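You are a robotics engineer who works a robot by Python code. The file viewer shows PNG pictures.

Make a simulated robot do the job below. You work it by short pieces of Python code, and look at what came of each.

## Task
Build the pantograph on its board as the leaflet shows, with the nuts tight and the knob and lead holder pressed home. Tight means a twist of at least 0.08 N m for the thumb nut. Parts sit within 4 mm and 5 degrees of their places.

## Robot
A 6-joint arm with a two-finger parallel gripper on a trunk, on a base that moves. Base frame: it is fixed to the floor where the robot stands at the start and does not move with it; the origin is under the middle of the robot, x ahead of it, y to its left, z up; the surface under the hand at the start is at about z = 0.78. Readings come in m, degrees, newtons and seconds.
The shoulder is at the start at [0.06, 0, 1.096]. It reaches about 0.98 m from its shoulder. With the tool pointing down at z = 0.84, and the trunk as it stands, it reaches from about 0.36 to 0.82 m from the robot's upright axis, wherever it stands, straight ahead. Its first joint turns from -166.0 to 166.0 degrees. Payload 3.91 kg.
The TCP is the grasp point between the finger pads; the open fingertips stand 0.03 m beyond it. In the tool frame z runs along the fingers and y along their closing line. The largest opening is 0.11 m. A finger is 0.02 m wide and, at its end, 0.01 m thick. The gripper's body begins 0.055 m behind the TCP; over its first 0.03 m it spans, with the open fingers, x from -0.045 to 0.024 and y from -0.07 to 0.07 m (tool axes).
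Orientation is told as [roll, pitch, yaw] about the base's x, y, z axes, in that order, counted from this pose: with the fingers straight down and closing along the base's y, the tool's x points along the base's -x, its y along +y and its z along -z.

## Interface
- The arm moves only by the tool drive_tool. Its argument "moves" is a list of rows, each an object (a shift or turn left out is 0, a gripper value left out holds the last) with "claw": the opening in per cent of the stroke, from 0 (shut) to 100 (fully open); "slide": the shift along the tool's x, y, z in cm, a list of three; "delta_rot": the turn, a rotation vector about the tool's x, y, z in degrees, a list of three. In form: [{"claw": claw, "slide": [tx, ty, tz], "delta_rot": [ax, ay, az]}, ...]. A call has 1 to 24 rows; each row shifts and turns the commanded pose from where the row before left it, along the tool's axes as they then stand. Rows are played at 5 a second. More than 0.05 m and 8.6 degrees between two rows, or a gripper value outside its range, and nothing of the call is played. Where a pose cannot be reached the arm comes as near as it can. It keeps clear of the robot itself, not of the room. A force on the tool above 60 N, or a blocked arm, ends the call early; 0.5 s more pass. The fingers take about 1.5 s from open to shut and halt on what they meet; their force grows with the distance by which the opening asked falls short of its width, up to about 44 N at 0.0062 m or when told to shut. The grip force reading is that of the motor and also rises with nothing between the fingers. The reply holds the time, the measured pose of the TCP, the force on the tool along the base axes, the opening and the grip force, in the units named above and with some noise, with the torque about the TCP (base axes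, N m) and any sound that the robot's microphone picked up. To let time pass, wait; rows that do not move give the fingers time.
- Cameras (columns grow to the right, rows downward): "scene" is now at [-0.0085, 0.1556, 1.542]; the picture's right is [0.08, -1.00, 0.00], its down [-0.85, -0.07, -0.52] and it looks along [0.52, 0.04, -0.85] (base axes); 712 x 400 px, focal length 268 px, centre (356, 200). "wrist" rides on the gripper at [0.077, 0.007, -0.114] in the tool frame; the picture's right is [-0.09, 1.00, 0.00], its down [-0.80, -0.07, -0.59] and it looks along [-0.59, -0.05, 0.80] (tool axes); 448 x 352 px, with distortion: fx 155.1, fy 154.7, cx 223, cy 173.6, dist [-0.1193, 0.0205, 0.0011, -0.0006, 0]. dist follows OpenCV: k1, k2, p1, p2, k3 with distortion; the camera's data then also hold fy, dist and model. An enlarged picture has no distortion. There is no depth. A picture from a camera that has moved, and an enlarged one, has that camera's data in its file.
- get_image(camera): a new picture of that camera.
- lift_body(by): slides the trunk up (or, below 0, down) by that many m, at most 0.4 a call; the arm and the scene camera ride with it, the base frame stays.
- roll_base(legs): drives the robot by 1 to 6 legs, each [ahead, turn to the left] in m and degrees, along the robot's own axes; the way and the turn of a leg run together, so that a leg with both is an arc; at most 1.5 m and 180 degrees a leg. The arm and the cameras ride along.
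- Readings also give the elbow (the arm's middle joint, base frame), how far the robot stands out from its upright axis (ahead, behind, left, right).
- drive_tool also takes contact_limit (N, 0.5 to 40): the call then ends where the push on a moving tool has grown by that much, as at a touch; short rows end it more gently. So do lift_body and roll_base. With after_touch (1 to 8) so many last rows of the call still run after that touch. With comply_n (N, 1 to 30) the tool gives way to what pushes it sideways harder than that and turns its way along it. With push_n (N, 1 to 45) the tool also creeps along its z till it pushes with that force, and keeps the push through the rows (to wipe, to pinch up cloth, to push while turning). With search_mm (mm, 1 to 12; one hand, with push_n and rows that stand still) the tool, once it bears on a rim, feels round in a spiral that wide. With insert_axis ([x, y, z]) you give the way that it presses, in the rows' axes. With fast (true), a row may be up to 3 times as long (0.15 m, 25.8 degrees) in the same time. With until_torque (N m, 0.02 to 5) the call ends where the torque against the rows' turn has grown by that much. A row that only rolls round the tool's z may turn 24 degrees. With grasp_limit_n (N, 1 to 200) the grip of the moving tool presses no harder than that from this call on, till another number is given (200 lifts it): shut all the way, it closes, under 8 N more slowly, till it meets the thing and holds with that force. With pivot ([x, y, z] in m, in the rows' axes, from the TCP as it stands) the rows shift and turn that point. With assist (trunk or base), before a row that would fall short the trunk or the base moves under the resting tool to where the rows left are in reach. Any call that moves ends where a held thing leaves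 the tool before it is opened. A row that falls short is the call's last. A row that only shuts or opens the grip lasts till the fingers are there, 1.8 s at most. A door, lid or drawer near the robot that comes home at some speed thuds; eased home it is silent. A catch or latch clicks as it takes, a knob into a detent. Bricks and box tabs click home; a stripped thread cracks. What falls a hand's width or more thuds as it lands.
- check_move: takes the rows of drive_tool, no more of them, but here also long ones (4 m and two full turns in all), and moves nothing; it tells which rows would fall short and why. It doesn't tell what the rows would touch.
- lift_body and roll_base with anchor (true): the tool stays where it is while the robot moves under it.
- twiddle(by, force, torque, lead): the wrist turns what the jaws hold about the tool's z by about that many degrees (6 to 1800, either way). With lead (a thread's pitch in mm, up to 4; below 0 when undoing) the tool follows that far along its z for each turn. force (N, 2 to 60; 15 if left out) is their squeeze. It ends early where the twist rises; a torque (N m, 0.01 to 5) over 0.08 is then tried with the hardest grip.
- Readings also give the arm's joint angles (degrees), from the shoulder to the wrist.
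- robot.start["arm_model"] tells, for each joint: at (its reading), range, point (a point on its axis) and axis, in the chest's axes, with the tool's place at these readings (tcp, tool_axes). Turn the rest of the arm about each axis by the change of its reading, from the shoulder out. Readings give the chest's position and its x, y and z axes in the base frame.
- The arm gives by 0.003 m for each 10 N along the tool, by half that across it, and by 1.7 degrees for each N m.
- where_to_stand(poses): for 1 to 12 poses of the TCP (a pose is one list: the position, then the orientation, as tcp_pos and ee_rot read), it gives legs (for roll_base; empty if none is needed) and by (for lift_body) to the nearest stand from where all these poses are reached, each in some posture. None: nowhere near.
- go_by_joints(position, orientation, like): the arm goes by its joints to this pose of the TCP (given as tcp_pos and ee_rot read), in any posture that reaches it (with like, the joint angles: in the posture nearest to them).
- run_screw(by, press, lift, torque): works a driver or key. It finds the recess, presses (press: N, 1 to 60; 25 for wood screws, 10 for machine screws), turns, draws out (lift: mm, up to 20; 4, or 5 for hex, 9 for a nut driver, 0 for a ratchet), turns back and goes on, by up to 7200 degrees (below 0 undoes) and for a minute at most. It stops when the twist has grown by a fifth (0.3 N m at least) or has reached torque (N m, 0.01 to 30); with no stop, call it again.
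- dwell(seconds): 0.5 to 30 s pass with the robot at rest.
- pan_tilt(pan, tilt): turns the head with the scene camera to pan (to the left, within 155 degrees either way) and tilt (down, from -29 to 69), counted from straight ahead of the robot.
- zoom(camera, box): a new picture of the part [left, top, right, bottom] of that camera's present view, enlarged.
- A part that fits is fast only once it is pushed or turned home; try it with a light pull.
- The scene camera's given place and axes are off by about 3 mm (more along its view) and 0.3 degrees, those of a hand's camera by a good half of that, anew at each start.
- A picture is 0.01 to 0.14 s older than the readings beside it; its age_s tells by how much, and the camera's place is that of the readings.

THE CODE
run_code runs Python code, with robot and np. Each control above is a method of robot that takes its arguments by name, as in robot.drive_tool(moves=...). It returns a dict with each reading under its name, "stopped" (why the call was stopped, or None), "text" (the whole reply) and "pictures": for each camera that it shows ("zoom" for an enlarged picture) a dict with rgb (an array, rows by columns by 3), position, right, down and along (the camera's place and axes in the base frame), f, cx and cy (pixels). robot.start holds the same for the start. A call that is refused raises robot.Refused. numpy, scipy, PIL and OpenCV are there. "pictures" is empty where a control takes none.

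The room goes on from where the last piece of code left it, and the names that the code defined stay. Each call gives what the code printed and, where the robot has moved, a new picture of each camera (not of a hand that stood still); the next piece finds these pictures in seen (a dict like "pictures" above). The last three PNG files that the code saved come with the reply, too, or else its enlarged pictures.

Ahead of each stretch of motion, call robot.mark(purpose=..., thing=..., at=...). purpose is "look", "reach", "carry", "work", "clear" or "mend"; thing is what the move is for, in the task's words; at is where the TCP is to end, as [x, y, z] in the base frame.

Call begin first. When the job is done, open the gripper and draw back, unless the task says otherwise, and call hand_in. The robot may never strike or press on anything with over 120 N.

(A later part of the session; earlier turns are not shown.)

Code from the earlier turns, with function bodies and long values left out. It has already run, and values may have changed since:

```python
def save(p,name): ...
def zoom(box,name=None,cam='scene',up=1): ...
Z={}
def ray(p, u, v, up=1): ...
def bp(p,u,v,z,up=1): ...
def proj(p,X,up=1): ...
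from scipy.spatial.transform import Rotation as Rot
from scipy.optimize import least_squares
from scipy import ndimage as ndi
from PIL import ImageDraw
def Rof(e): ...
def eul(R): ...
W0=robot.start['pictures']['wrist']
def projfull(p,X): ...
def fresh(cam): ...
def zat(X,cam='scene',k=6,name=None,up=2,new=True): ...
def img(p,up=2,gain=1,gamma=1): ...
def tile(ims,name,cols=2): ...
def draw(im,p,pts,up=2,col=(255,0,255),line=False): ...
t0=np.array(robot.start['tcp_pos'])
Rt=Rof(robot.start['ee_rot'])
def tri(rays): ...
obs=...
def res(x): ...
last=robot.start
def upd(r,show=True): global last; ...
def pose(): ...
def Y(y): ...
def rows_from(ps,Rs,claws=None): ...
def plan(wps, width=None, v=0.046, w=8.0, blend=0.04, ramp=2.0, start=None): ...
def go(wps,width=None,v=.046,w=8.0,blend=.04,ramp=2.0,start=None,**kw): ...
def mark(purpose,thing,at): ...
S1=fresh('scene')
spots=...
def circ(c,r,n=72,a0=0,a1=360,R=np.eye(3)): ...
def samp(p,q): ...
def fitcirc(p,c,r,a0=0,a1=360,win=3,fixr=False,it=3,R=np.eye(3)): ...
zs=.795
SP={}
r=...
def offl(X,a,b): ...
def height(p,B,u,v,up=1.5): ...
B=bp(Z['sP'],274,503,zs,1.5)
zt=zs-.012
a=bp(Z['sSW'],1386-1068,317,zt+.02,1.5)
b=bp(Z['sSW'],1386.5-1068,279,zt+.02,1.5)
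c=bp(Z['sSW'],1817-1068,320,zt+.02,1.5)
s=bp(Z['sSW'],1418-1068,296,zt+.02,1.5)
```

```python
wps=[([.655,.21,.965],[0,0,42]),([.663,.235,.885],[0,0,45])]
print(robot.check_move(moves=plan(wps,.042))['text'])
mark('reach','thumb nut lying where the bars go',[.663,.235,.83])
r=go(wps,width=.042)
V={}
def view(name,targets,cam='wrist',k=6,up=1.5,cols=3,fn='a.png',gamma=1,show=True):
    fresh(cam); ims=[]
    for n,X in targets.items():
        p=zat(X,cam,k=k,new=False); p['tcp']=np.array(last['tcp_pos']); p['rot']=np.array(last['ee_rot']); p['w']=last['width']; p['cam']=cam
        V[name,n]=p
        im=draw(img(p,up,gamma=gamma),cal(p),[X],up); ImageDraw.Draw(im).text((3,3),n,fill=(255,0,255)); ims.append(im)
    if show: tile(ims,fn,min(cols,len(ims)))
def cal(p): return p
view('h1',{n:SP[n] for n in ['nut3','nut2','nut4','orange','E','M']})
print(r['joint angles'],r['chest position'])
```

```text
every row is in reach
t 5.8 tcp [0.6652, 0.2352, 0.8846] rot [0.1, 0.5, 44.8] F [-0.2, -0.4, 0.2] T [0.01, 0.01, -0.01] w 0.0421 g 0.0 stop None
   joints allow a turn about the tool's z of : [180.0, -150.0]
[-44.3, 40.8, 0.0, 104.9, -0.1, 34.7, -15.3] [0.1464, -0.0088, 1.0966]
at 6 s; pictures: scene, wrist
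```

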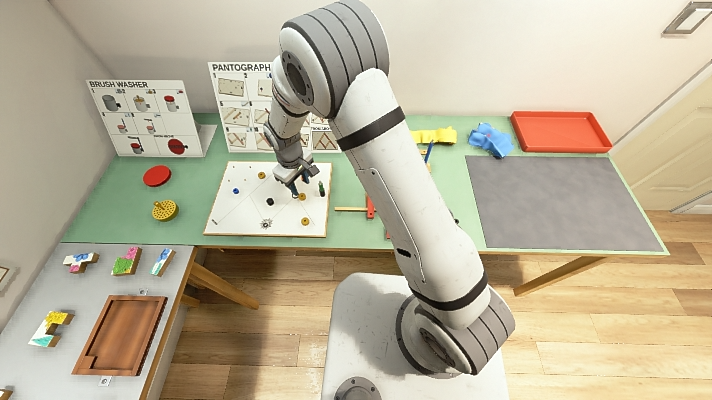

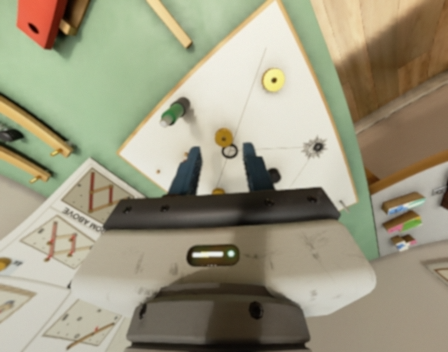

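```python
view('h1',{'nut3':SP['nut3']+[.005,.008,0],'nut4':SP['nut4']+[-.005,-.008,0],'T':SP['T'],'holder':np.array([.664,.169,.85]),'P':SP['P'],'f':pose()[0]+[0,0,-.03]},k=5,up=1.4)
p=zat(pose()[0]+[0,0,.05],'scene',k=4,name='b.png',up=1.0)
```

```text
at 6 s; pictures: a.png, b.png
```

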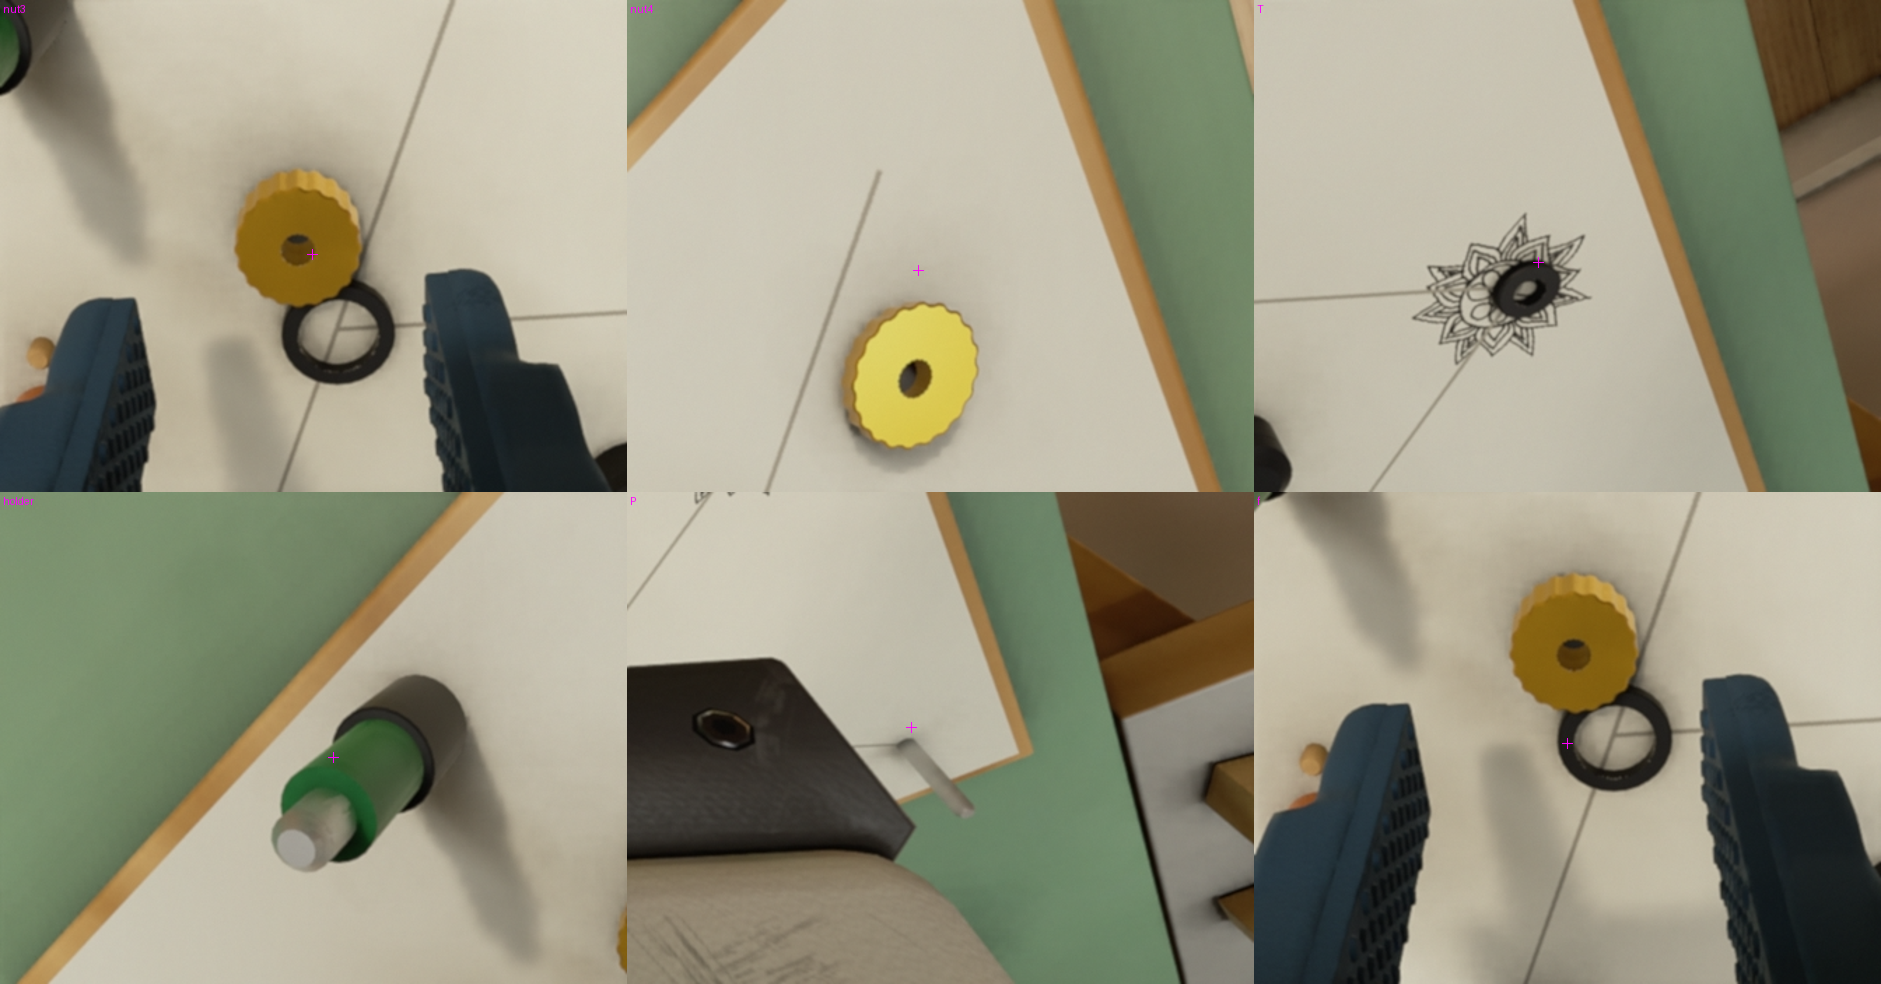

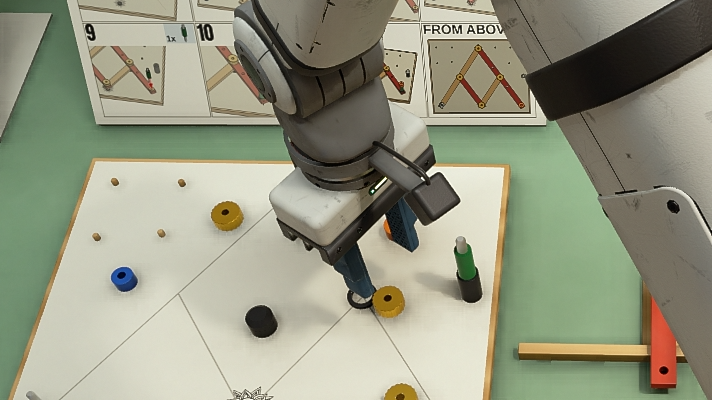

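```python
OBS=[]   # (landmark, picture, u, v, cam, viewid)
LM={}    # name -> [x,y,group]
HG={'0':0,'nut':.012,'spacer':.013,'orange':.014,'ring':.004,'post':.029,'htop':.08}
def ob(n,p,u,v,up,cam,vid): OBS.append((n,p,u/up,v/up,cam,vid))
for n,g in [('P','0'),('M','0'),('A','0'),('B','0'),('E','0'),('T','ring'),('spacer','spacer'),('nut1','nut'),('nut2','nut'),('nut3','nut'),('nut4','nut'),('orange','orange')]: LM[n]=[SP[n][0],SP[n][1],g]
LM['htop']=[.664,.169,'htop']; LM['NR']=[.523,.18,'0']; LM['NL']=[.59,.536,'0']
ALIAS={'Ptop':('P','post'),'Bring':('B','ring'),'Aring':('A','ring')}
for n,k,u,v in [('P','b1',353,425),('Ptop','b1',315,328),('M','b1',903,126),('T','b1',1051.5,576),('spacer','b2',215,514),('A','b2',994.5,332),('nut1','b2',691,354),('nut2','b2',1026,457.5),('B','b3',567,272),('nut3','b3',638,282),('nut4','b3',616,546),('E','b3',720,635),('orange','b3',707,90.5),('NR','b3',800,752),('htop','b3',890.5,120),('NL','b1',156,503)]: ob(n,Z[k],u,v,2,'scene','s0')
for n,k,u,v in [('P','sP',420.5,398.5),('Ptop','sP',375,355),('M','sP',765.5,93),('A','sA',600.5,258.5),('B','sB',401,404),('E','sE',633,341),('T','sP',934,405),('NR','sE',724,437),('NL','sP',289.5,491),('htop','sB',1725.5-1068,252)]: ob(n,Z[k],u,v,1.5,'scene','s1')
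for n,k in [('spacer','sP'),('nut1','sA'),('nut2','sA'),('nut3','sA'),('nut4','sE'),('orange','sA')]: ob(n,Z[k],*proj(Z[k],SP[n]),1,'scene','s1')
for n,k,u,v in [('E','w0_1',363,131),('nut4','w0_1',438,179.5),('nut3','w0_1',316.5,366),('orange','w0_1',208,487.5),('nut2','w0_1',348.5,500),('M','w0_1',632,398),('NR','w0_1',351,47),('nut1','w0_2',444.5,302),('spacer','w0_3',406,471)]: ob(n,Z[k],u,v,1.5,'wrist','w0')
for n,k,u,v in [('B','nut3',337.5,329),('E','nut4',879.5-627,171),('htop','holder',295.5,850-492),('Ptop','P',967-627,813-492),('NL','P',1019-627,752-492),('T','T',1528.5-1254,291.5)]: ob(n,V['h1',k],u,v,1.4,'wrist','h1')
for n,u,v in [('nut3',297,250),('nut4',915-627,378)]:
    p=V['h1',n]; X,r,e=fitcirc(p,bp(p,u,v,.807,1.4),.0032); print(X,r,e, fitcirc(p,X,.0125)); ob(n,p,*proj(p,X),1,'wrist','h1')
FOBS=[(Z[k],u/2,v/2,t0,Rt,np.sign(P[0]),P[1]) for k,u,v,P in obs]
CAL={'scene':np.zeros(6),'wrist':np.zeros(6)}; VC={}; ZB=.795
def corr(p,c,vc=None):
    Rc=np.stack([p['right'],p['down'],p['along']],1); pos=p['position']+Rc@c[:3]; Rc=Rc@Rot.from_rotvec(c[3:]).as_matrix()
    if vc is not None: pos=pos+vc[:3]; Rc=Rot.from_rotvec(vc[3:]).as_matrix()@Rc
    q=dict(p); q.update(position=pos,right=Rc[:,0],down=Rc[:,1],along=Rc[:,2]); return q
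def cal(p,vid=None): return corr(p,CAL['wrist' if p['rgb'].shape[1]==448 else 'scene'],VC.get(vid))
def L(n,LM_=None,HG_=None,zb=None):
    LM_=LM_ or LM; HG_=HG_ or HG; zb=zb or ZB
    if n in ALIAS: return np.array([*LM_[ALIAS[n][0]][:2],zb+HG_[ALIAS[n][1]]])
    return np.array([*LM_[n][:2],zb+HG_[LM_[n][2]]])
FG=np.array([.0098,.03,0.])
def BA(verbose=True,sv=(.0002,.04)):
    global ZB,FG
    names=list(LM); gs=[g for g in HG if g!='0']; vids=sorted({o[5] for o in OBS})
    x0=np.r_[CAL['scene'],CAL['wrist'],ZB,FG,[0,0,0],[HG[g] for g in gs],np.ravel([LM[n][:2] for n in names]),np.zeros(6*len(vids))]
    def un(x):
        i=19; hg=dict(zip(gs,x[i:i+len(gs)])); hg['0']=0; i+=len(gs)
        lm={n:[x[i+2*j],x[i+2*j+1],LM[n][2]] for j,n in enumerate(names)}; i+=2*len(names)
        vc={v:x[i+6*j:i+6*j+6] for j,v in enumerate(vids)}
        return {'scene':x[:6],'wrist':x[6:12]},x[12],x[13:16],x[16:19],hg,lm,vc
    Rc0=np.array([np.stack([o[1]['right'],o[1]['down'],o[1]['along']],1) for o in OBS]); P0=np.array([o[1]['position'] for o in OBS])
    K=np.array([[o[1]['f'],o[1]['cx'],o[1]['cy']] for o in OBS]); UV=np.array([o[2:4] for o in OBS]); st0=np.array([o[5] in('s0','w0') for o in OBS])
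    def res(x):
        c,zb,fg,od,hg,lm,vc=un(x)
        X=np.array([L(o[0],lm,hg,zb) for o in OBS]); X=X+st0[:,None]*(np.r_[od[:2],0]+np.cross([0,0,od[2]],X))
        C=np.array([c[o[4]] for o in OBS]); D=np.array([vc[o[5]] for o in OBS])
        pos=P0+np.einsum('nij,nj->ni',Rc0,C[:,:3])+D[:,:3]; Rc=Rot.from_rotvec(D[:,3:]).as_matrix()@Rc0@Rot.from_rotvec(C[:,3:]).as_matrix()
        d=np.einsum('nji,nj->ni',Rc,X-pos); out=[((K[:,1:]+K[:,:1]*d[:,:2]/d[:,2:]-UV)/.5).ravel()]
        for p,u,v,t,R,sx,y in FOBS: out.append((proj(corr(p,c['wrist']),t+R@[sx*fg[0],y+np.sign(y)*fg[2],fg[1]])-[u,v])/1.)
        out+=[c['scene']/np.r_[.003,.003,.005,[np.radians(.3)]*3],c['wrist']/np.r_[.0017,.0017,.003,[np.radians(.17)]*3],(fg-[.01,.03,0])/[.001,.001,.0005],od/[.004,.004,.005]]
        out+=[v/np.r_[[sv[0]]*3,[np.radians(sv[1])]*3] for v in vc.values()]
        out.append((x[19:19+len(gs)+2*len(names)]-x0[19:19+len(gs)+2*len(names)])/.02)
        return np.concatenate(out)
    s=least_squares(res,x0,x_scale=1e-3,loss='soft_l1',f_scale=2.5)
    c,ZB,FG,od,hg,lm,vc=un(s.x); CAL.update(c); HG.update(hg); LM.update(lm); VC.update(vc)
    sd=np.sqrt(np.diag(np.linalg.inv(s.jac.T@s.jac)))
    e=np.linalg.norm(s.fun[:2*len(OBS)].reshape(-1,2),axis=1)*.5
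    if verbose:
        f=lambda c:(np.round(c[:3]*1000,2),np.round(np.degrees(c[3:]),2))
        print('scene',*f(c['scene']),'wrist',*f(c['wrist']),'sd',*f(sd[6:12])); print('ZB %.4f +- %.4f'%(ZB,sd[12]),'fg',FG,'od',od,{k:round(float(v)*1000,1) for k,v in hg.items()})
        print('rms px %.2f'%np.sqrt((e**2).mean()),[(o[0],o[5],round(float(x),1)) for o,x in zip(OBS,e) if x>1.3])
        print('view corr max',{v:(round(float(np.linalg.norm(d[:3]))*1000,2),round(float(np.degrees(np.linalg.norm(d[3:]))),2)) for v,d in vc.items()})
BA()
for n in LM: print(n,L(n))
```

```text
[0.6692 0.2402 0.807 ] 0.003226815311855219 0.04439374256111783 (array([0.669 , 0.2402, 0.807 ]), np.float64(0.012293639002717002), 0.13507824445280558)
[0.578  0.2371 0.807 ] 0.003203082918741938 0.0161585107409028 (array([0.5779, 0.2372, 0.807 ]), np.float64(0.011974233256640656), 0.1753827436737625)
scene [-1.16 -1.61 -5.2 ] [-0.   -0.27  0.06] wrist [ 0.82 -0.88  1.91] [-0.02 -0.13 -0.03] sd [0.25 0.61 1.41] [0.1  0.07 0.06]
ZB 0.7905 +- 0.0017 fg [0.0096 0.0299 0.0002] od [ 0.0002 -0.0001  0.0007] {'nut': 11.0, 'spacer': 12.3, 'orange': 11.9, 'ring': 3.6, 'post': 29.7, 'htop': 79.0, '0': 0.0}
rms px 0.38 []
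view corr max {'h1': (0.04, 0.02), 's0': (0.04, 0.03), 's1': (0.05, 0.02), 'w0': (0.03, 0.03)}
P [0.6209 0.5137 0.7905]
M [0.7134 0.4152 0.7905]
A [0.8064 0.317  0.7905]
B [0.6827 0.2635 0.7905]
E [0.559  0.2095 0.7905]
T [0.5899 0.3615 0.794 ]
spacer [0.7318 0.4578 0.8028]
nut1 [0.7836 0.3734 0.8015]
nut2 [0.7604 0.3041 0.8015]
nut3 [0.6705 0.2417 0.8015]
nut4 [0.5776 0.2386 0.8015]
orange [0.7443 0.2289 0.8023]
htop [0.6696 0.1737 0.8695]
NR [0.5233 0.1859 0.7905]
NL [0.5972 0.549  0.7905]
at 6 s; pictures: none, as the robot has not moved
```

```python
def grip(wd,**kw): return upd(robot.drive_tool(moves=[{'claw':float(wd/.11*100)}],**kw))
X=L('nut3'); tgt=[X[0],X[1],.8245]
mark('reach','thumb nut lying where the bars go',tgt)
r=go([(tgt,[0,0,45])],v=.02)
view('g3o',{'nut3':X,'nut4':L('nut4'),'T':L('T')},k=4,up=1.4)
if not r['stopped'] and np.linalg.norm(pose()[0]-tgt)<.0015:
    r=grip(.021); print(r['text'])
    view('g3c',{'nut3':X},k=4,up=1.4,fn='b.png')
```

```text
t 7.5 tcp [0.6705, 0.2402, 0.8254] rot [-0.1, -0.4, 45.3] F [0.8, 1.0, 0.1] T [-0.03, 0.01, -0.01] w 0.0421 g 0.1 stop None
   joints allow a turn about the tool's z of : [180.0, -150.0]
at 7 s; pictures: scene, wrist, a.png
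```

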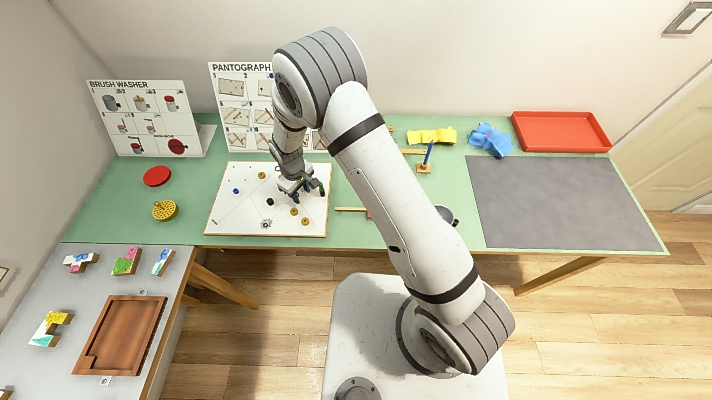

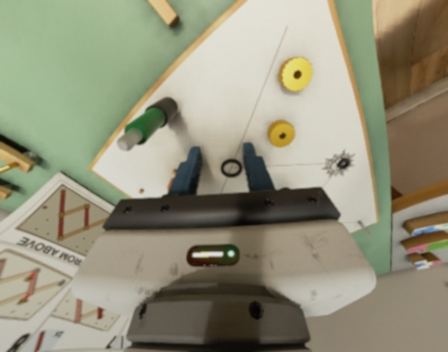

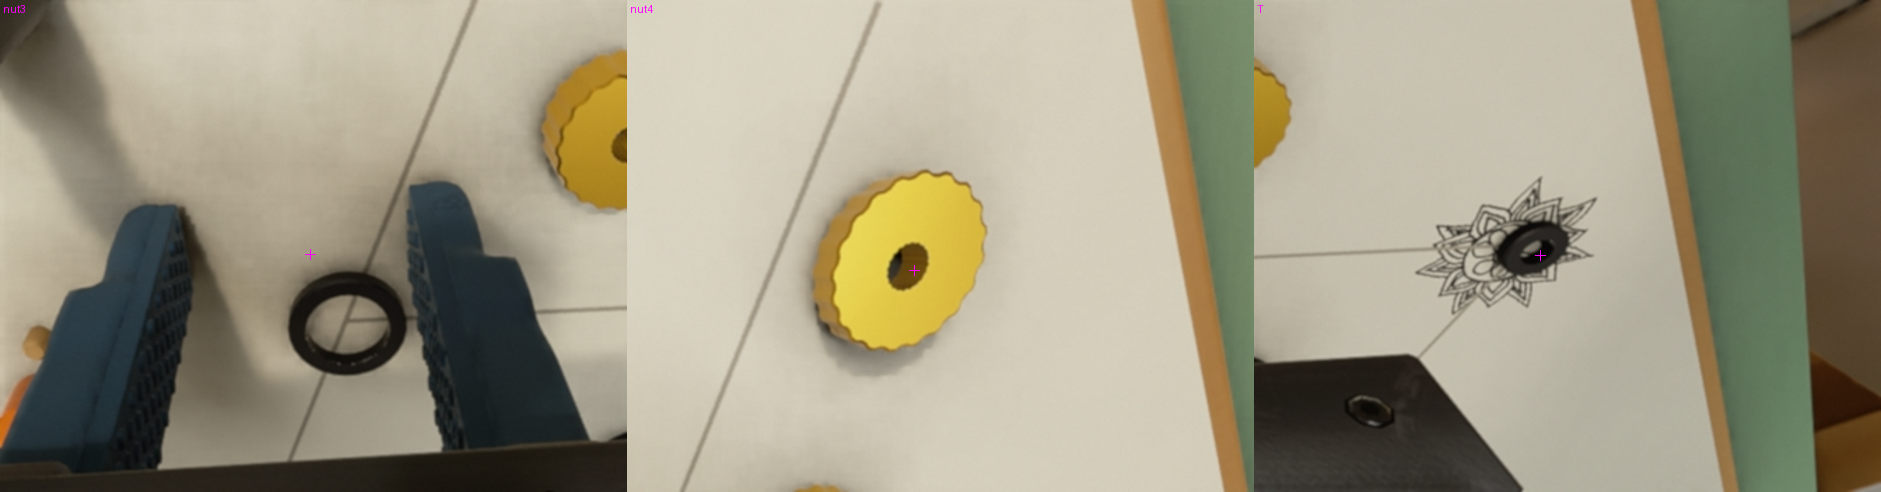

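```python
print(last['text'])
view('g3o',{'nut3b':np.array([.612,.268,.8015]),'B':L('B'),'htop':L('htop')},k=5,up=1.4)
p=V['g3o','nut3b']
p2=zat([.69,.35,.8],'scene',k=3.6)
im=draw(img(p2,2),cal(p2),[L(n) for n in LM],2); im.save('b.png')
```

```text
time_s: 7.5
tcp_pos: [0.6705, 0.2402, 0.8254]
ee_rot: [-0.1, -0.4, 45.3]
contact_force: [0.8, 1.0, 0.1]
ft_torque: [-0.03, 0.01, -0.01]
width: 0.0421
grasp_force: 0.1
joint angles: [-44.4, 48.0, 0.0, 102.8, 0.1, 28.7, -15.8]
elbow: [0.487, 0.1361, 1.334]
joints allow a turn about the tool's z of: [180.0, -150.0]
trunk travel left (down, up): [-0.521, 0.089]
robot x, y, heading: [0.1471, -0.008, -14.7]
stands out: [0.504, 0.26, 0.435, 0.263]
chest position: [0.1465, -0.0089, 1.0966]
chest axes: [[0.9662, -0.2577, -0.0001], [0.2577, 0.9662, 0.0], [0.0001, 0.0, 1.0]]
head pan, tilt: [4.7, 58.7]
at 7 s; pictures: a.png, b.png
```

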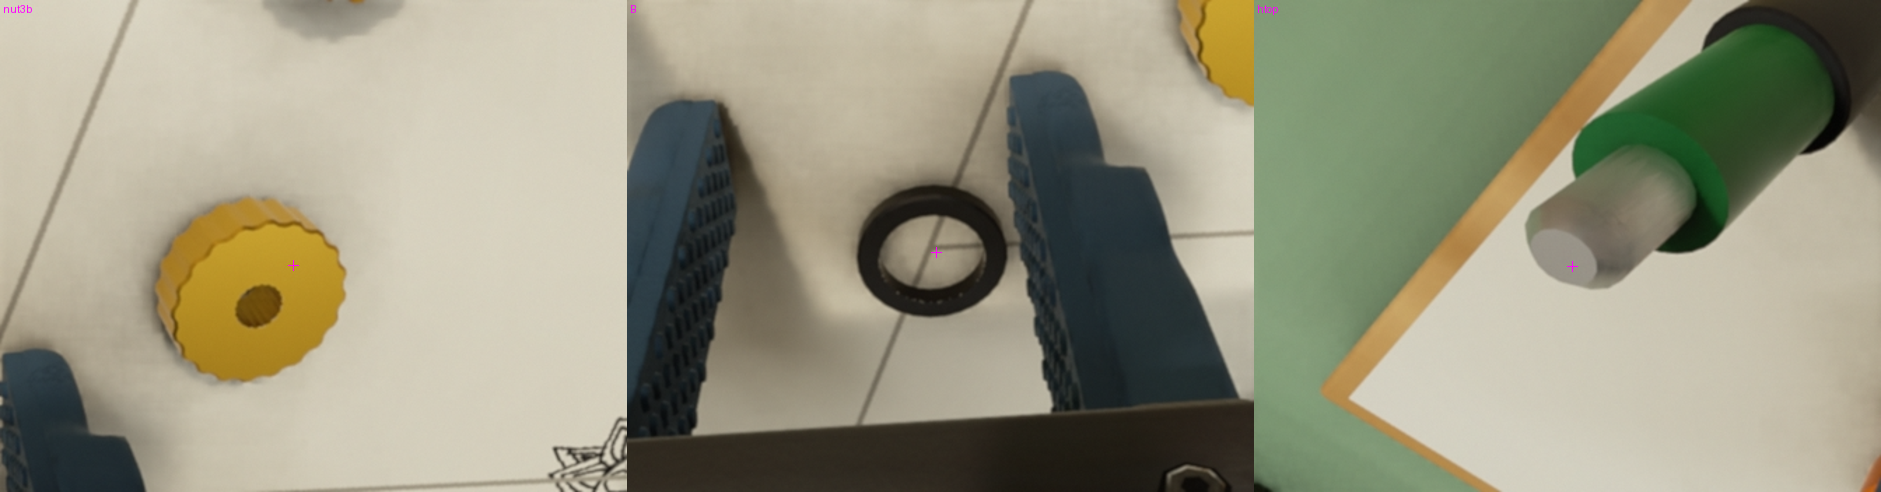

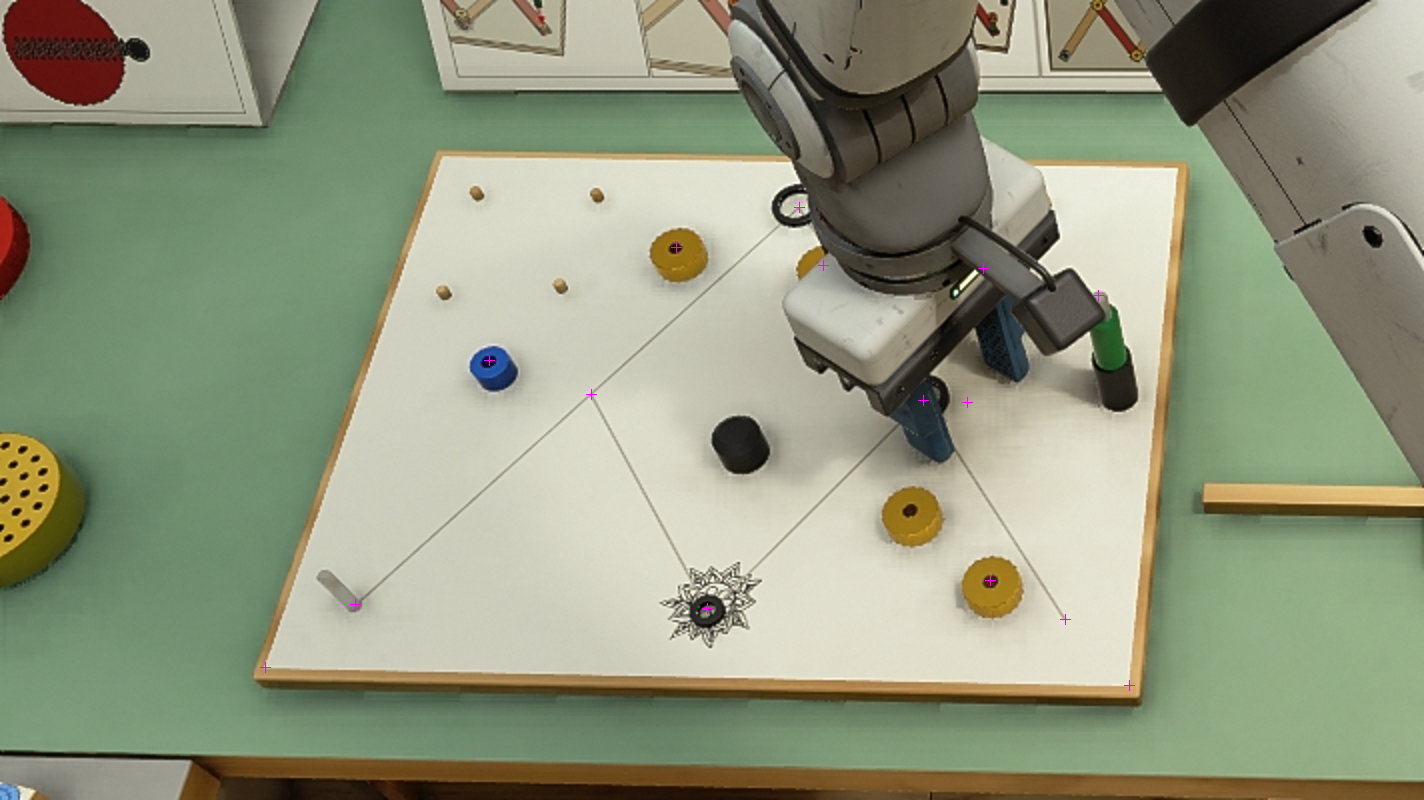

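```python
RcW=np.stack([W0['right'],W0['down'],W0['along']],1); RcT=Rt.T@RcW; pcT=Rt.T@(W0['position']-t0)
def toolpose(p):
    R=Rot.from_matrix(np.stack([p['right'],p['down'],p['along']],1)@RcT.T).as_matrix(); return p['position']-R@pcT,R
for k in [('h1','nut2'),('h1','f'),('g3o','nut3'),('g3o','B')]:
    t,R=toolpose(V[k]); print(k,t,eul(R),V[k]['tcp'],V[k]['rot'])
def obc(n,p,vid,r=.0032,X=None,win=5):
    cam='wrist' if p['rgb'].shape[1]==448 else 'scene'
    q=cal(p); X,r,e=fitcirc(q,L(n) if X is None else X,r,win=win); print(n,X,'d %.2f e %.2f'%(r*2000,e))
    if e<.12: ob(n,p,*proj(q,X),1,cam,vid)
    return X
p=V['g3o','nut3b']; X=bp(cal(p),258.5,306,.8015,1.4); LM['nut3b']=[X[0],X[1],'nut']
obc('nut3b',p,'g3o'); obc('nut4',V['g3o','nut4'],'g3o',X=bp(cal(V['g3o','nut4']),908-627,266,.8015,1.4))
ob('B',V['g3o','B'],933-627,247,1.4,'wrist','g3o'); ob('htop',V['g3o','htop'],1563.5-1254,258,1.4,'wrist','g3o')
obc('nut3b',zat(L('nut3b'),'scene',k=7),'s2')
BA()
for n in LM: print(n,L(n)); 
for n in LM: SP[n]=L(n)
for n in ['nut1','nut3b','nut4']: print(n,'PA',offl(SP[n],'P','A'),'AE',offl(SP[n],'A','E'),'TB',offl(SP[n],'T','B'))
q=cal(V['g3o','B'],'g3o'); print(fitcirc(q,L('Bring'),.0085,a0=150,a1=300),fitcirc(q,L('Bring'),.012,a0=-45,a1=135))
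```

```text
('h1', 'nut2') [0.6659 0.2351 0.8848] [-0.0078  0.4079 44.677 ] [0.6652 0.2352 0.8846] [ 0.1  0.5 44.8]
('h1', 'f') [0.6659 0.2351 0.8848] [-0.0078  0.4079 44.677 ] [0.6652 0.2352 0.8846] [ 0.1  0.5 44.8]
('g3o', 'nut3') [0.6727 0.2401 0.8248] [-0.0993 -0.404  45.2063] [0.6705 0.2402 0.8254] [-0.1 -0.4 45.3]
('g3o', 'B') [0.6727 0.2401 0.8248] [-0.0993 -0.404  45.2063] [0.6705 0.2402 0.8254] [-0.1 -0.4 45.3]
nut3b [0.619  0.2694 0.8015] d 6.57 e 0.02
nut4 [0.5781 0.2374 0.8015] d 6.51 e 0.03
nut3b [0.6184 0.2709 0.8015] d 6.55 e 0.03
scene [-1.07 -1.9  -4.9 ] [-0.03 -0.27  0.07] wrist [ 0.93 -1.04  2.94] [-0.03 -0.17 -0.03] sd [0.24 0.6  1.4 ] [0.09 0.07 0.06]
ZB 0.7888 +- 0.0016 fg [ 0.0096  0.0299 -0.0002] od [0.0007 0.0002 0.0007] {'nut': 10.9, 'spacer': 12.1, 'orange': 11.9, 'ring': 3.6, 'post': 29.8, 'htop': 79.5, '0': 0.0}
rms px 0.40 []
view corr max {'g3o': (0.44, 0.02), 'h1': (0.39, 0.0), 's0': (0.04, 0.04), 's1': (0.03, 0.01), 's2': (0.03, 0.02), 'w0': (0.04, 0.03)}
P [0.6215 0.5142 0.7888]
M [0.7141 0.4155 0.7888]
A [0.8071 0.3172 0.7888]
B [0.6833 0.2636 0.7888]
E [0.5594 0.2095 0.7888]
T [0.5904 0.3618 0.7924]
spacer [0.7327 0.4582 0.8009]
nut1 [0.7845 0.3737 0.7997]
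nut2 [0.7612 0.3043 0.7997]
nut3 [0.6712 0.2418 0.7997]
nut4 [0.5782 0.2387 0.7997]
orange [0.745  0.2289 0.8007]
htop [0.67   0.1736 0.8683]
NR [0.5237 0.1858 0.7888]
NL [0.5978 0.5496 0.7888]
nut3b [0.6195 0.2708 0.7997]
nut1 PA [0.214  0.0223] AE [-0.0018 -0.0609] TB [0.1247 0.1492]
nut3b PA [ 0.1758 -0.1684] AE [ 0.1906 -0.0323] TB [ 0.086  -0.0414]
nut4 PA [ 0.1709 -0.2205] AE [ 0.2413 -0.0193] TB [ 0.081  -0.0935]
(array([0.6835, 0.2636, 0.7924]), np.float64(0.008807687503628805), 0.02167788418743033) (array([0.6832, 0.2634, 0.7924]), np.float64(0.012376779338086582), 0.023986110799449456)
at 7 s; pictures: 082_zoom.png
```

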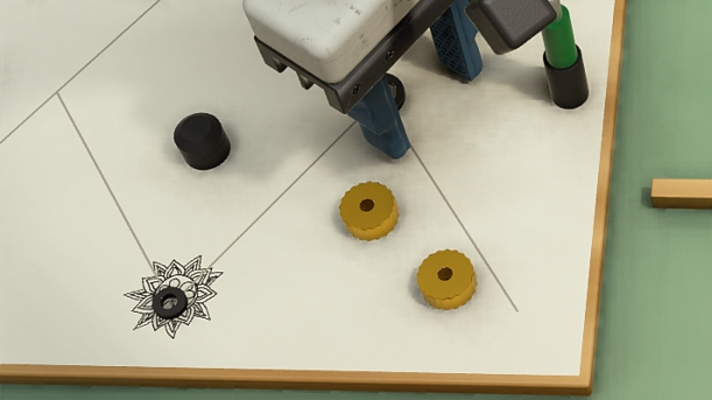

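```python
print(last['pictures'].keys())
for nm,P in [('call',last['pictures']),('seen',seen)]:
    if 'wrist' in P: t,R=toolpose(P['wrist']); print(nm,t,eul(R),P['scene']['position'],P['wrist']['age_s'])
for i in range(2):
    r=upd(robot.dwell(seconds=0.5)); t,R=toolpose(fresh('wrist')); print(t,eul(R),r['chest position'],r['joint angles'],fresh('scene')['position'])
```

```text
dict_keys([])
seen [0.6727 0.2401 0.8248] [-0.0993 -0.404  45.2063] [0.1781 0.1441 1.542 ] 0.016
t 8.0 tcp [0.6704, 0.2401, 0.8256] rot [-0.1, -0.4, 45.3] F [1.4, -0.2, 0.2] T [-0.01, 0.02, -0.03] w 0.0421 g 0.1 stop None
   mean force : [0.03, -0.15, 0.25]
[0.6725 0.2401 0.8249] [-0.1003 -0.4005 45.2081] [0.1465, -0.0088, 1.0966] [-44.4, 48.0, 0.0, 102.9, 0.1, 28.7, -15.8] [0.1782 0.1442 1.542 ]
t 8.5 tcp [0.6704, 0.2401, 0.8256] rot [-0.1, -0.4, 45.3] F [-0.2, -0.1, -0.3] T [0.02, -0.01, 0.01] w 0.0421 g 0.2 stop None
   mean force : [-0.12, -0.23, -0.24]
[0.6725 0.2401 0.8249] [-0.0987 -0.3989 45.2113] [0.1465, -0.0088, 1.0966] [-44.4, 48.0, 0.0, 102.9, 0.1, 28.7, -15.8] [0.1782 0.1441 1.542 ]
at 8 s; pictures: scene, wrist
```

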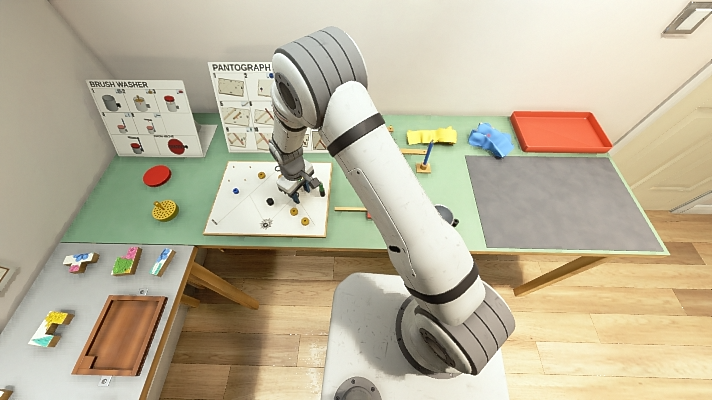

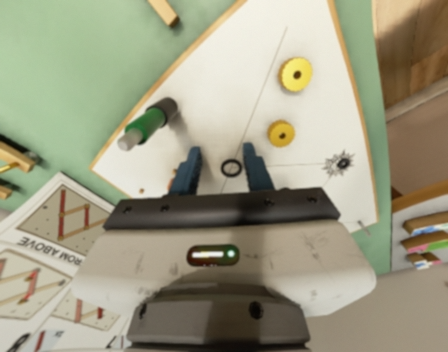

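```python
print(pcT, {k:np.round(v*1000,2) for k,v in VC.items()})
for k in [('h1','f'),('g3o','B')]:
    p=V[k]; t,R=toolpose(p); print(R.T@(p['position']-p['tcp']), p['position']-p['tcp'])
am=robot.start['arm_model']
def FK(q,chest,axes):
    p=np.array(am['tcp']);R=np.array(am['tool_axes']).T
    for i in range(6,-1,-1):
        a=np.array(am['axis'][i])
        if np.linalg.norm(a)<.5: continue
        Q=Rot.from_rotvec(a/np.linalg.norm(a)*np.radians(q[i]-am['at'][i])).as_matrix(); o=np.array(am['point'][i]); p=o+Q@(p-o); R=Q@R
    C=np.array(axes).T; return np.array(chest)+C@p,C@R
t,R=FK(last['joint angles'],last['chest position'],last['chest axes']); print('FK',t,eul(R))
t,R=FK([-44.3, 40.8, 0.0, 104.9, -0.1, 34.7, -15.3],last['chest position'],last['chest axes']); print('FK h1',t,eul(R))
BA(sv=(.002,.04)); print({k:np.round(v*1000,2) for k,v in VC.items()})
OB0=list(OBS)
def viaTCP(p):
    if 'tcp' not in p or p['rgb'].shape[1]!=448: return p
    q=dict(p); q['position']=p['tcp']+toolpose(p)[1]@pcT; return q
OBS[:]=[(o[0],viaTCP(o[1]))+o[2:] for o in OB0]
BA(); print({k:np.round(v*1000,2) for k,v in VC.items()})
```

```text
[ 0.0782  0.0074 -0.1141] {'h1': array([-0.01, -0.35, -0.17, -0.01,  0.04, -0.04]), 's0': array([-0.01,  0.02, -0.03,  0.44,  0.41,  0.2 ]), 's1': array([-0.  ,  0.  ,  0.03, -0.23, -0.1 , -0.03]), 'w0': array([ 0.01, -0.02, -0.04, -0.44,  0.14, -0.17]), 'g3o': array([-0.  ,  0.39,  0.2 ,  0.38,  0.  ,  0.1 ]), 's2': array([ 0.02, -0.02,  0.01, -0.21, -0.18, -0.15])}
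[ 0.0777  0.0068 -0.1144] [-0.0595 -0.0492  0.1149]
[ 0.0768  0.0058 -0.1135] [-0.0589 -0.0508  0.1129]
FK [0.6718 0.2401 0.8264] [-0.0618 -0.3962 45.1697]
FK h1 [0.6649 0.2347 0.8855] [ 0.052   0.4025 44.7403]
scene [-0.58 -1.95 -4.31] [-0.04 -0.27  0.03] wrist [ 0.71 -0.95  2.21] [-0.04 -0.1  -0.03] sd [0.31 0.61 1.41] [0.1  0.1  0.07]
ZB 0.7900 +- 0.0023 fg [0.0096 0.0299 0.0001] od [ 0.0001 -0.0002  0.0007] {'nut': 10.9, 'spacer': 12.2, 'orange': 11.9, 'ring': 3.5, 'post': 29.7, 'htop': 79.8, '0': 0.0}
rms px 0.37 []
view corr max {'g3o': (0.78, 0.01), 'h1': (0.75, 0.03), 's0': (0.4, 0.02), 's1': (0.69, 0.02), 's2': (0.58, 0.0), 'w0': (1.25, 0.02)}
{'h1': array([-0.27, -0.56, -0.41,  0.49,  0.01,  0.16]), 's0': array([-0.35, -0.15,  0.14,  0.36,  0.16,  0.09]), 's1': array([ 0.29,  0.27,  0.57, -0.31, -0.  , -0.04]), 'w0': array([ 0.32,  0.19, -1.19, -0.35,  0.19, -0.12]), 'g3o': array([-0.37,  0.37,  0.58, -0.12,  0.01, -0.08]), 's2': array([ 0.51, -0.02,  0.29,  0.  , -0.06, -0.01])}
scene [-1.15 -1.72 -4.29] [-0.07 -0.25  0.02] wrist [ 0.62 -0.79  2.71] [ 0.06 -0.07 -0.05] sd [0.24 0.6  1.38] [0.09 0.07 0.06]
ZB 0.7899 +- 0.0016 fg [ 0.0096  0.03   -0.    ] od [0.0005 0.0001 0.0007] {'nut': 10.9, 'spacer': 12.3, 'orange': 11.7, 'ring': 3.5, 'post': 29.6, 'htop': 79.3, '0': 0.0}
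rms px 0.40 []
view corr max {'g3o': (0.61, 0.03), 'h1': (0.59, 0.05), 's0': (0.03, 0.03), 's1': (0.04, 0.01), 's2': (0.02, 0.01), 'w0': (0.06, 0.05)}
{'h1': array([-0.44, -0.39,  0.02,  0.44,  0.82,  0.06]), 's0': array([ 0.  ,  0.01, -0.03,  0.38,  0.27,  0.05]), 's1': array([-0.01,  0.01,  0.03, -0.23, -0.06,  0.08]), 'w0': array([-0.  , -0.01, -0.06, -0.76,  0.33, -0.  ]), 'g3o': array([ 0.45,  0.4 ,  0.03,  0.18, -0.55, -0.06]), 's2': array([ 0.01, -0.01,  0.  , -0.13, -0.09, -0.09])}
at 8 s; pictures: none, as the robot has not moved
```

```python
def viaMean(p):
    if 'tcp' not in p or p['rgb'].shape[1]!=448 or 'pos_raw' in p: return p
    p['pos_raw']=p['position']; p['position']=(p['position']+p['tcp']+toolpose(p)[1]@pcT)/2; return p
OBS[:]=[(o[0],viaMean(o[1]))+o[2:] for o in OB0]
BA(False,sv=(.0005,.04))
CMD=np.array([.6705,.2405,.825,-.1,-.45,45.2])
def here():
    # best estimate of the tool's pose: mean of the reading and of the wrist camera's data
    t,R=toolpose(fresh('wrist')); return (t+np.array(last['tcp_pos']))/2,R
def go(wps,width=None,v=.046,w=8.0,blend=.04,ramp=2.0,**kw):
    global CMD
    rows=plan(wps,width,v,w,blend,ramp,CMD)
    n=int(np.ceil(len(rows)/24)); m=int(np.ceil(len(rows)/n))
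    for i in range(0,len(rows),m):
        r=upd(robot.drive_tool(moves=rows[i:i+m],**kw))
        if r['stopped']: break
    t,R=here()
    CMD=np.r_[wps[-1][0],wps[-1][1]].astype(float) if not r['stopped'] else np.r_[t,eul(R)]
    print('   est',t,eul(R),'err mm',np.round((t-wps[-1][0])*1000,1))
    return r
def upd(r,show=True):
    global last
    last=r
    if show:
        print('t',r['time_s'],'tcp',r['tcp_pos'],'rot',r['ee_rot'],'F',r['contact_force'],'T',r['ft_torque'],'w',r['width'],'g',r['grasp_force'],'stop',r['stopped'],{k:r[k] for k in r if k not in robot.start and not k.startswith('joints allow')})
    return r
def view(name,targets,cam='wrist',k=6,up=1.4,cols=3,fn='a.png',gamma=1,show=True):
    fresh(cam); ims=[]
    for n,X in targets.items():
        p=zat(X,cam,k=k,new=False); p['tcp']=np.array(last['tcp_pos']); p['w']=last['width']; viaMean(p)
        V[name,n]=p
        im=draw(img(p,up,gamma=gamma),cal(p),[X],up); ImageDraw.Draw(im).text((3,3),n,fill=(255,0,255)); ims.append(im)
    if show: tile(ims,fn,min(cols,len(ims)))
X=L('nut2'); tgt=[X[0],X[1],.8235]; print(X)
mark('reach','thumb nut lying where the bars go',tgt)
r=go([([.673,.243,.856],[0,0,45]),([X[0],X[1],.856],[0,0,45]),(tgt,[0,0,45])],width=.042,v=.03,blend=.02)
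view('g2o',{'nut2':X,'B':L('B'),'orange':L('orange'),'M':L('M'),'knob':np.array([.669,.344,.81]),'T':L('T')},k=5)
```

```text
[0.76   0.304  0.8007]
t 10.5 tcp [0.7606, 0.3047, 0.8244] rot [-0.1, 0.1, 44.9] F [0.1, -0.5, 0.2] T [0.0, 0.02, 0.01] w 0.0421 g 0.2 stop None {}
   est [0.7617 0.3046 0.8249] [-0.0342  0.06   44.8832] err mm [1.7 0.5 1.4]
at 10 s; pictures: scene, wrist, a.png
```

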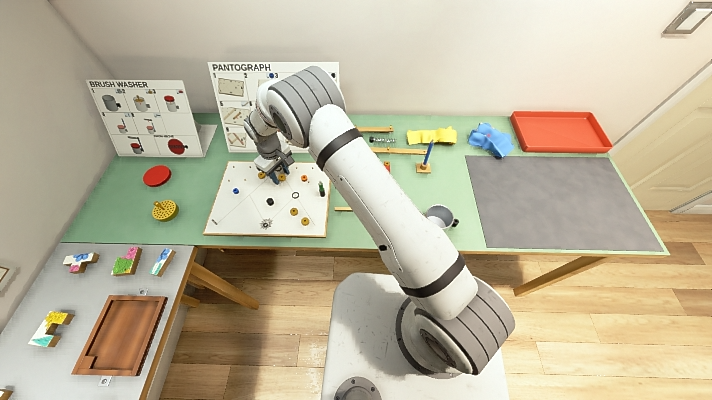

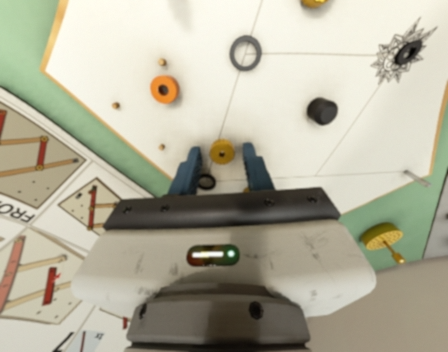

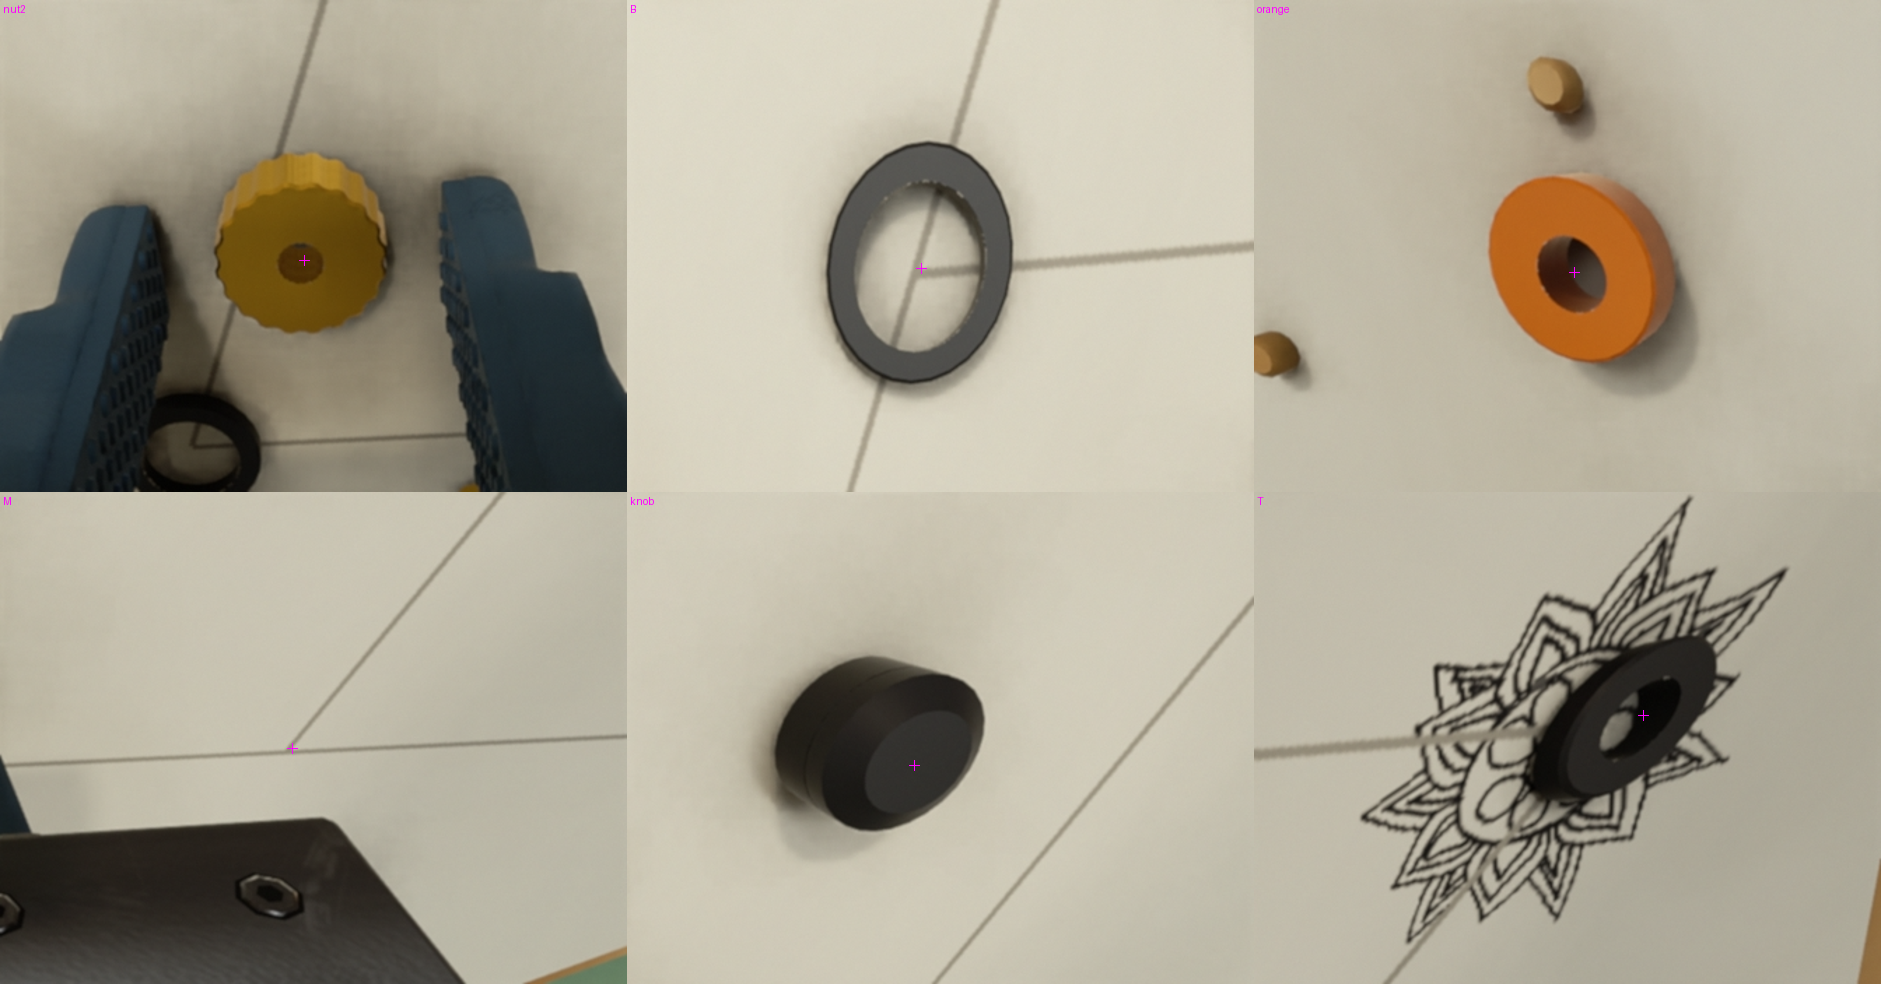

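```python
vid='g2o'
obc('nut2',V[vid,'nut2'],vid); obc('orange',V[vid,'orange'],vid,r=.0044); obc('Bring',V[vid,'B'],vid,r=.0124); obc('T',V[vid,'T'],vid,r=.0042)
ob('B',V[vid,'B'],915.5-627,273.5,1.4,'wrist',vid); ob('M',V[vid,'M'],286.5,752-492,1.4,'wrist',vid); ob('A',V[vid,'nut2'],193,446,1.4,'wrist',vid)
HG['knob']=.02; LM['knob']=[.669,.344,'knob']; obc('knob',V[vid,'knob'],vid,r=.0065,X=bp(cal(V[vid,'knob']),918-627,761-492,.81,1.4))
ob('knob',Z['sP'],977.5,145.5,1.5,'scene','s1'); ob('knob',Z['b1'],1185,238,2,'scene','s0')
BA(sv=(.0005,.04))
t,R=here(); print('nut in tool',R.T@(L('nut2')-t-VC[vid][:3]))
r=grip(.021)
view('g2c',{'nut2':L('nut2')},k=6,show=False)
if .02<r['width']<.027:
    z=CMD[2]; tgt=[.729,.33,z]
    mark('carry','thumb nut lying where the bars go',tgt)
    r=go([(CMD[:3]+[0,0,.012],[0,0,45]),([.729,.33,z+.012],[0,0,45]),(tgt,[0,0,45])],v=.015,blend=.008)
    view('p2c',{'nut2':np.array([.73,.33,.801])},k=6,show=False)
    tile([img(V[k,'nut2'],1.4) for k in ('g2c','p2c')],'a.png')
```

```text
nut2 [0.7608 0.304  0.8007] d 6.71 e 0.03
orange [0.7444 0.2288 0.8016] d 9.00 e 0.03
Bring [0.6831 0.2632 0.7933] d 24.86 e 0.02
T [0.5898 0.3617 0.7933] d 7.52 e 0.06
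knob [0.6686 0.3443 0.81  ] d 14.06 e 0.05
scene [-0.12 -2.22 -6.27] [-0.06 -0.3   0.08] wrist [ 1.01 -1.28  2.44] [-0.14 -0.19 -0.05] sd [0.22 0.59 1.38] [0.08 0.07 0.06]
ZB 0.7892 +- 0.0015 fg [0.0096 0.0299 0.    ] od [ 0.0013 -0.0001  0.0007] {'nut': 11.1, 'spacer': 12.1, 'orange': 12.1, 'ring': 3.8, 'post': 29.9, 'htop': 80.2, 'knob': 20.2, '0': 0.0}
rms px 0.48 [('knob', 's1', 2.0)]
view corr max {'g2o': (0.4, 0.03), 'g3o': (0.74, 0.02), 'h1': (0.57, 0.03), 's0': (0.04, 0.03), 's1': (0.1, 0.01), 's2': (0.11, 0.01), 'w0': (0.24, 0.02)}
nut in tool [0.0009 0.0003 0.0245]
t 11.6 tcp [0.7605, 0.3046, 0.8247] rot [-0.1, 0.1, 44.9] F [-0.4, 0.2, 1.7] T [-0.01, 0.05, -0.01] w 0.0234 g 16.2 stop None {'mean force': [0.04, 0.08, 0.21]}
t 13.2 tcp [0.7285, 0.3309, 0.8252] rot [-0.1, 0.1, 44.9] F [0.6, -0.2, 1.3] T [-0.04, 0.03, -0.03] w 0.0233 g 17.3 stop None {}
   est [0.7294 0.3312 0.8251] [-0.0784  0.0373 44.9081] err mm [0.4 1.2 1.6]
at 13 s; pictures: scene, wrist, a.png
```

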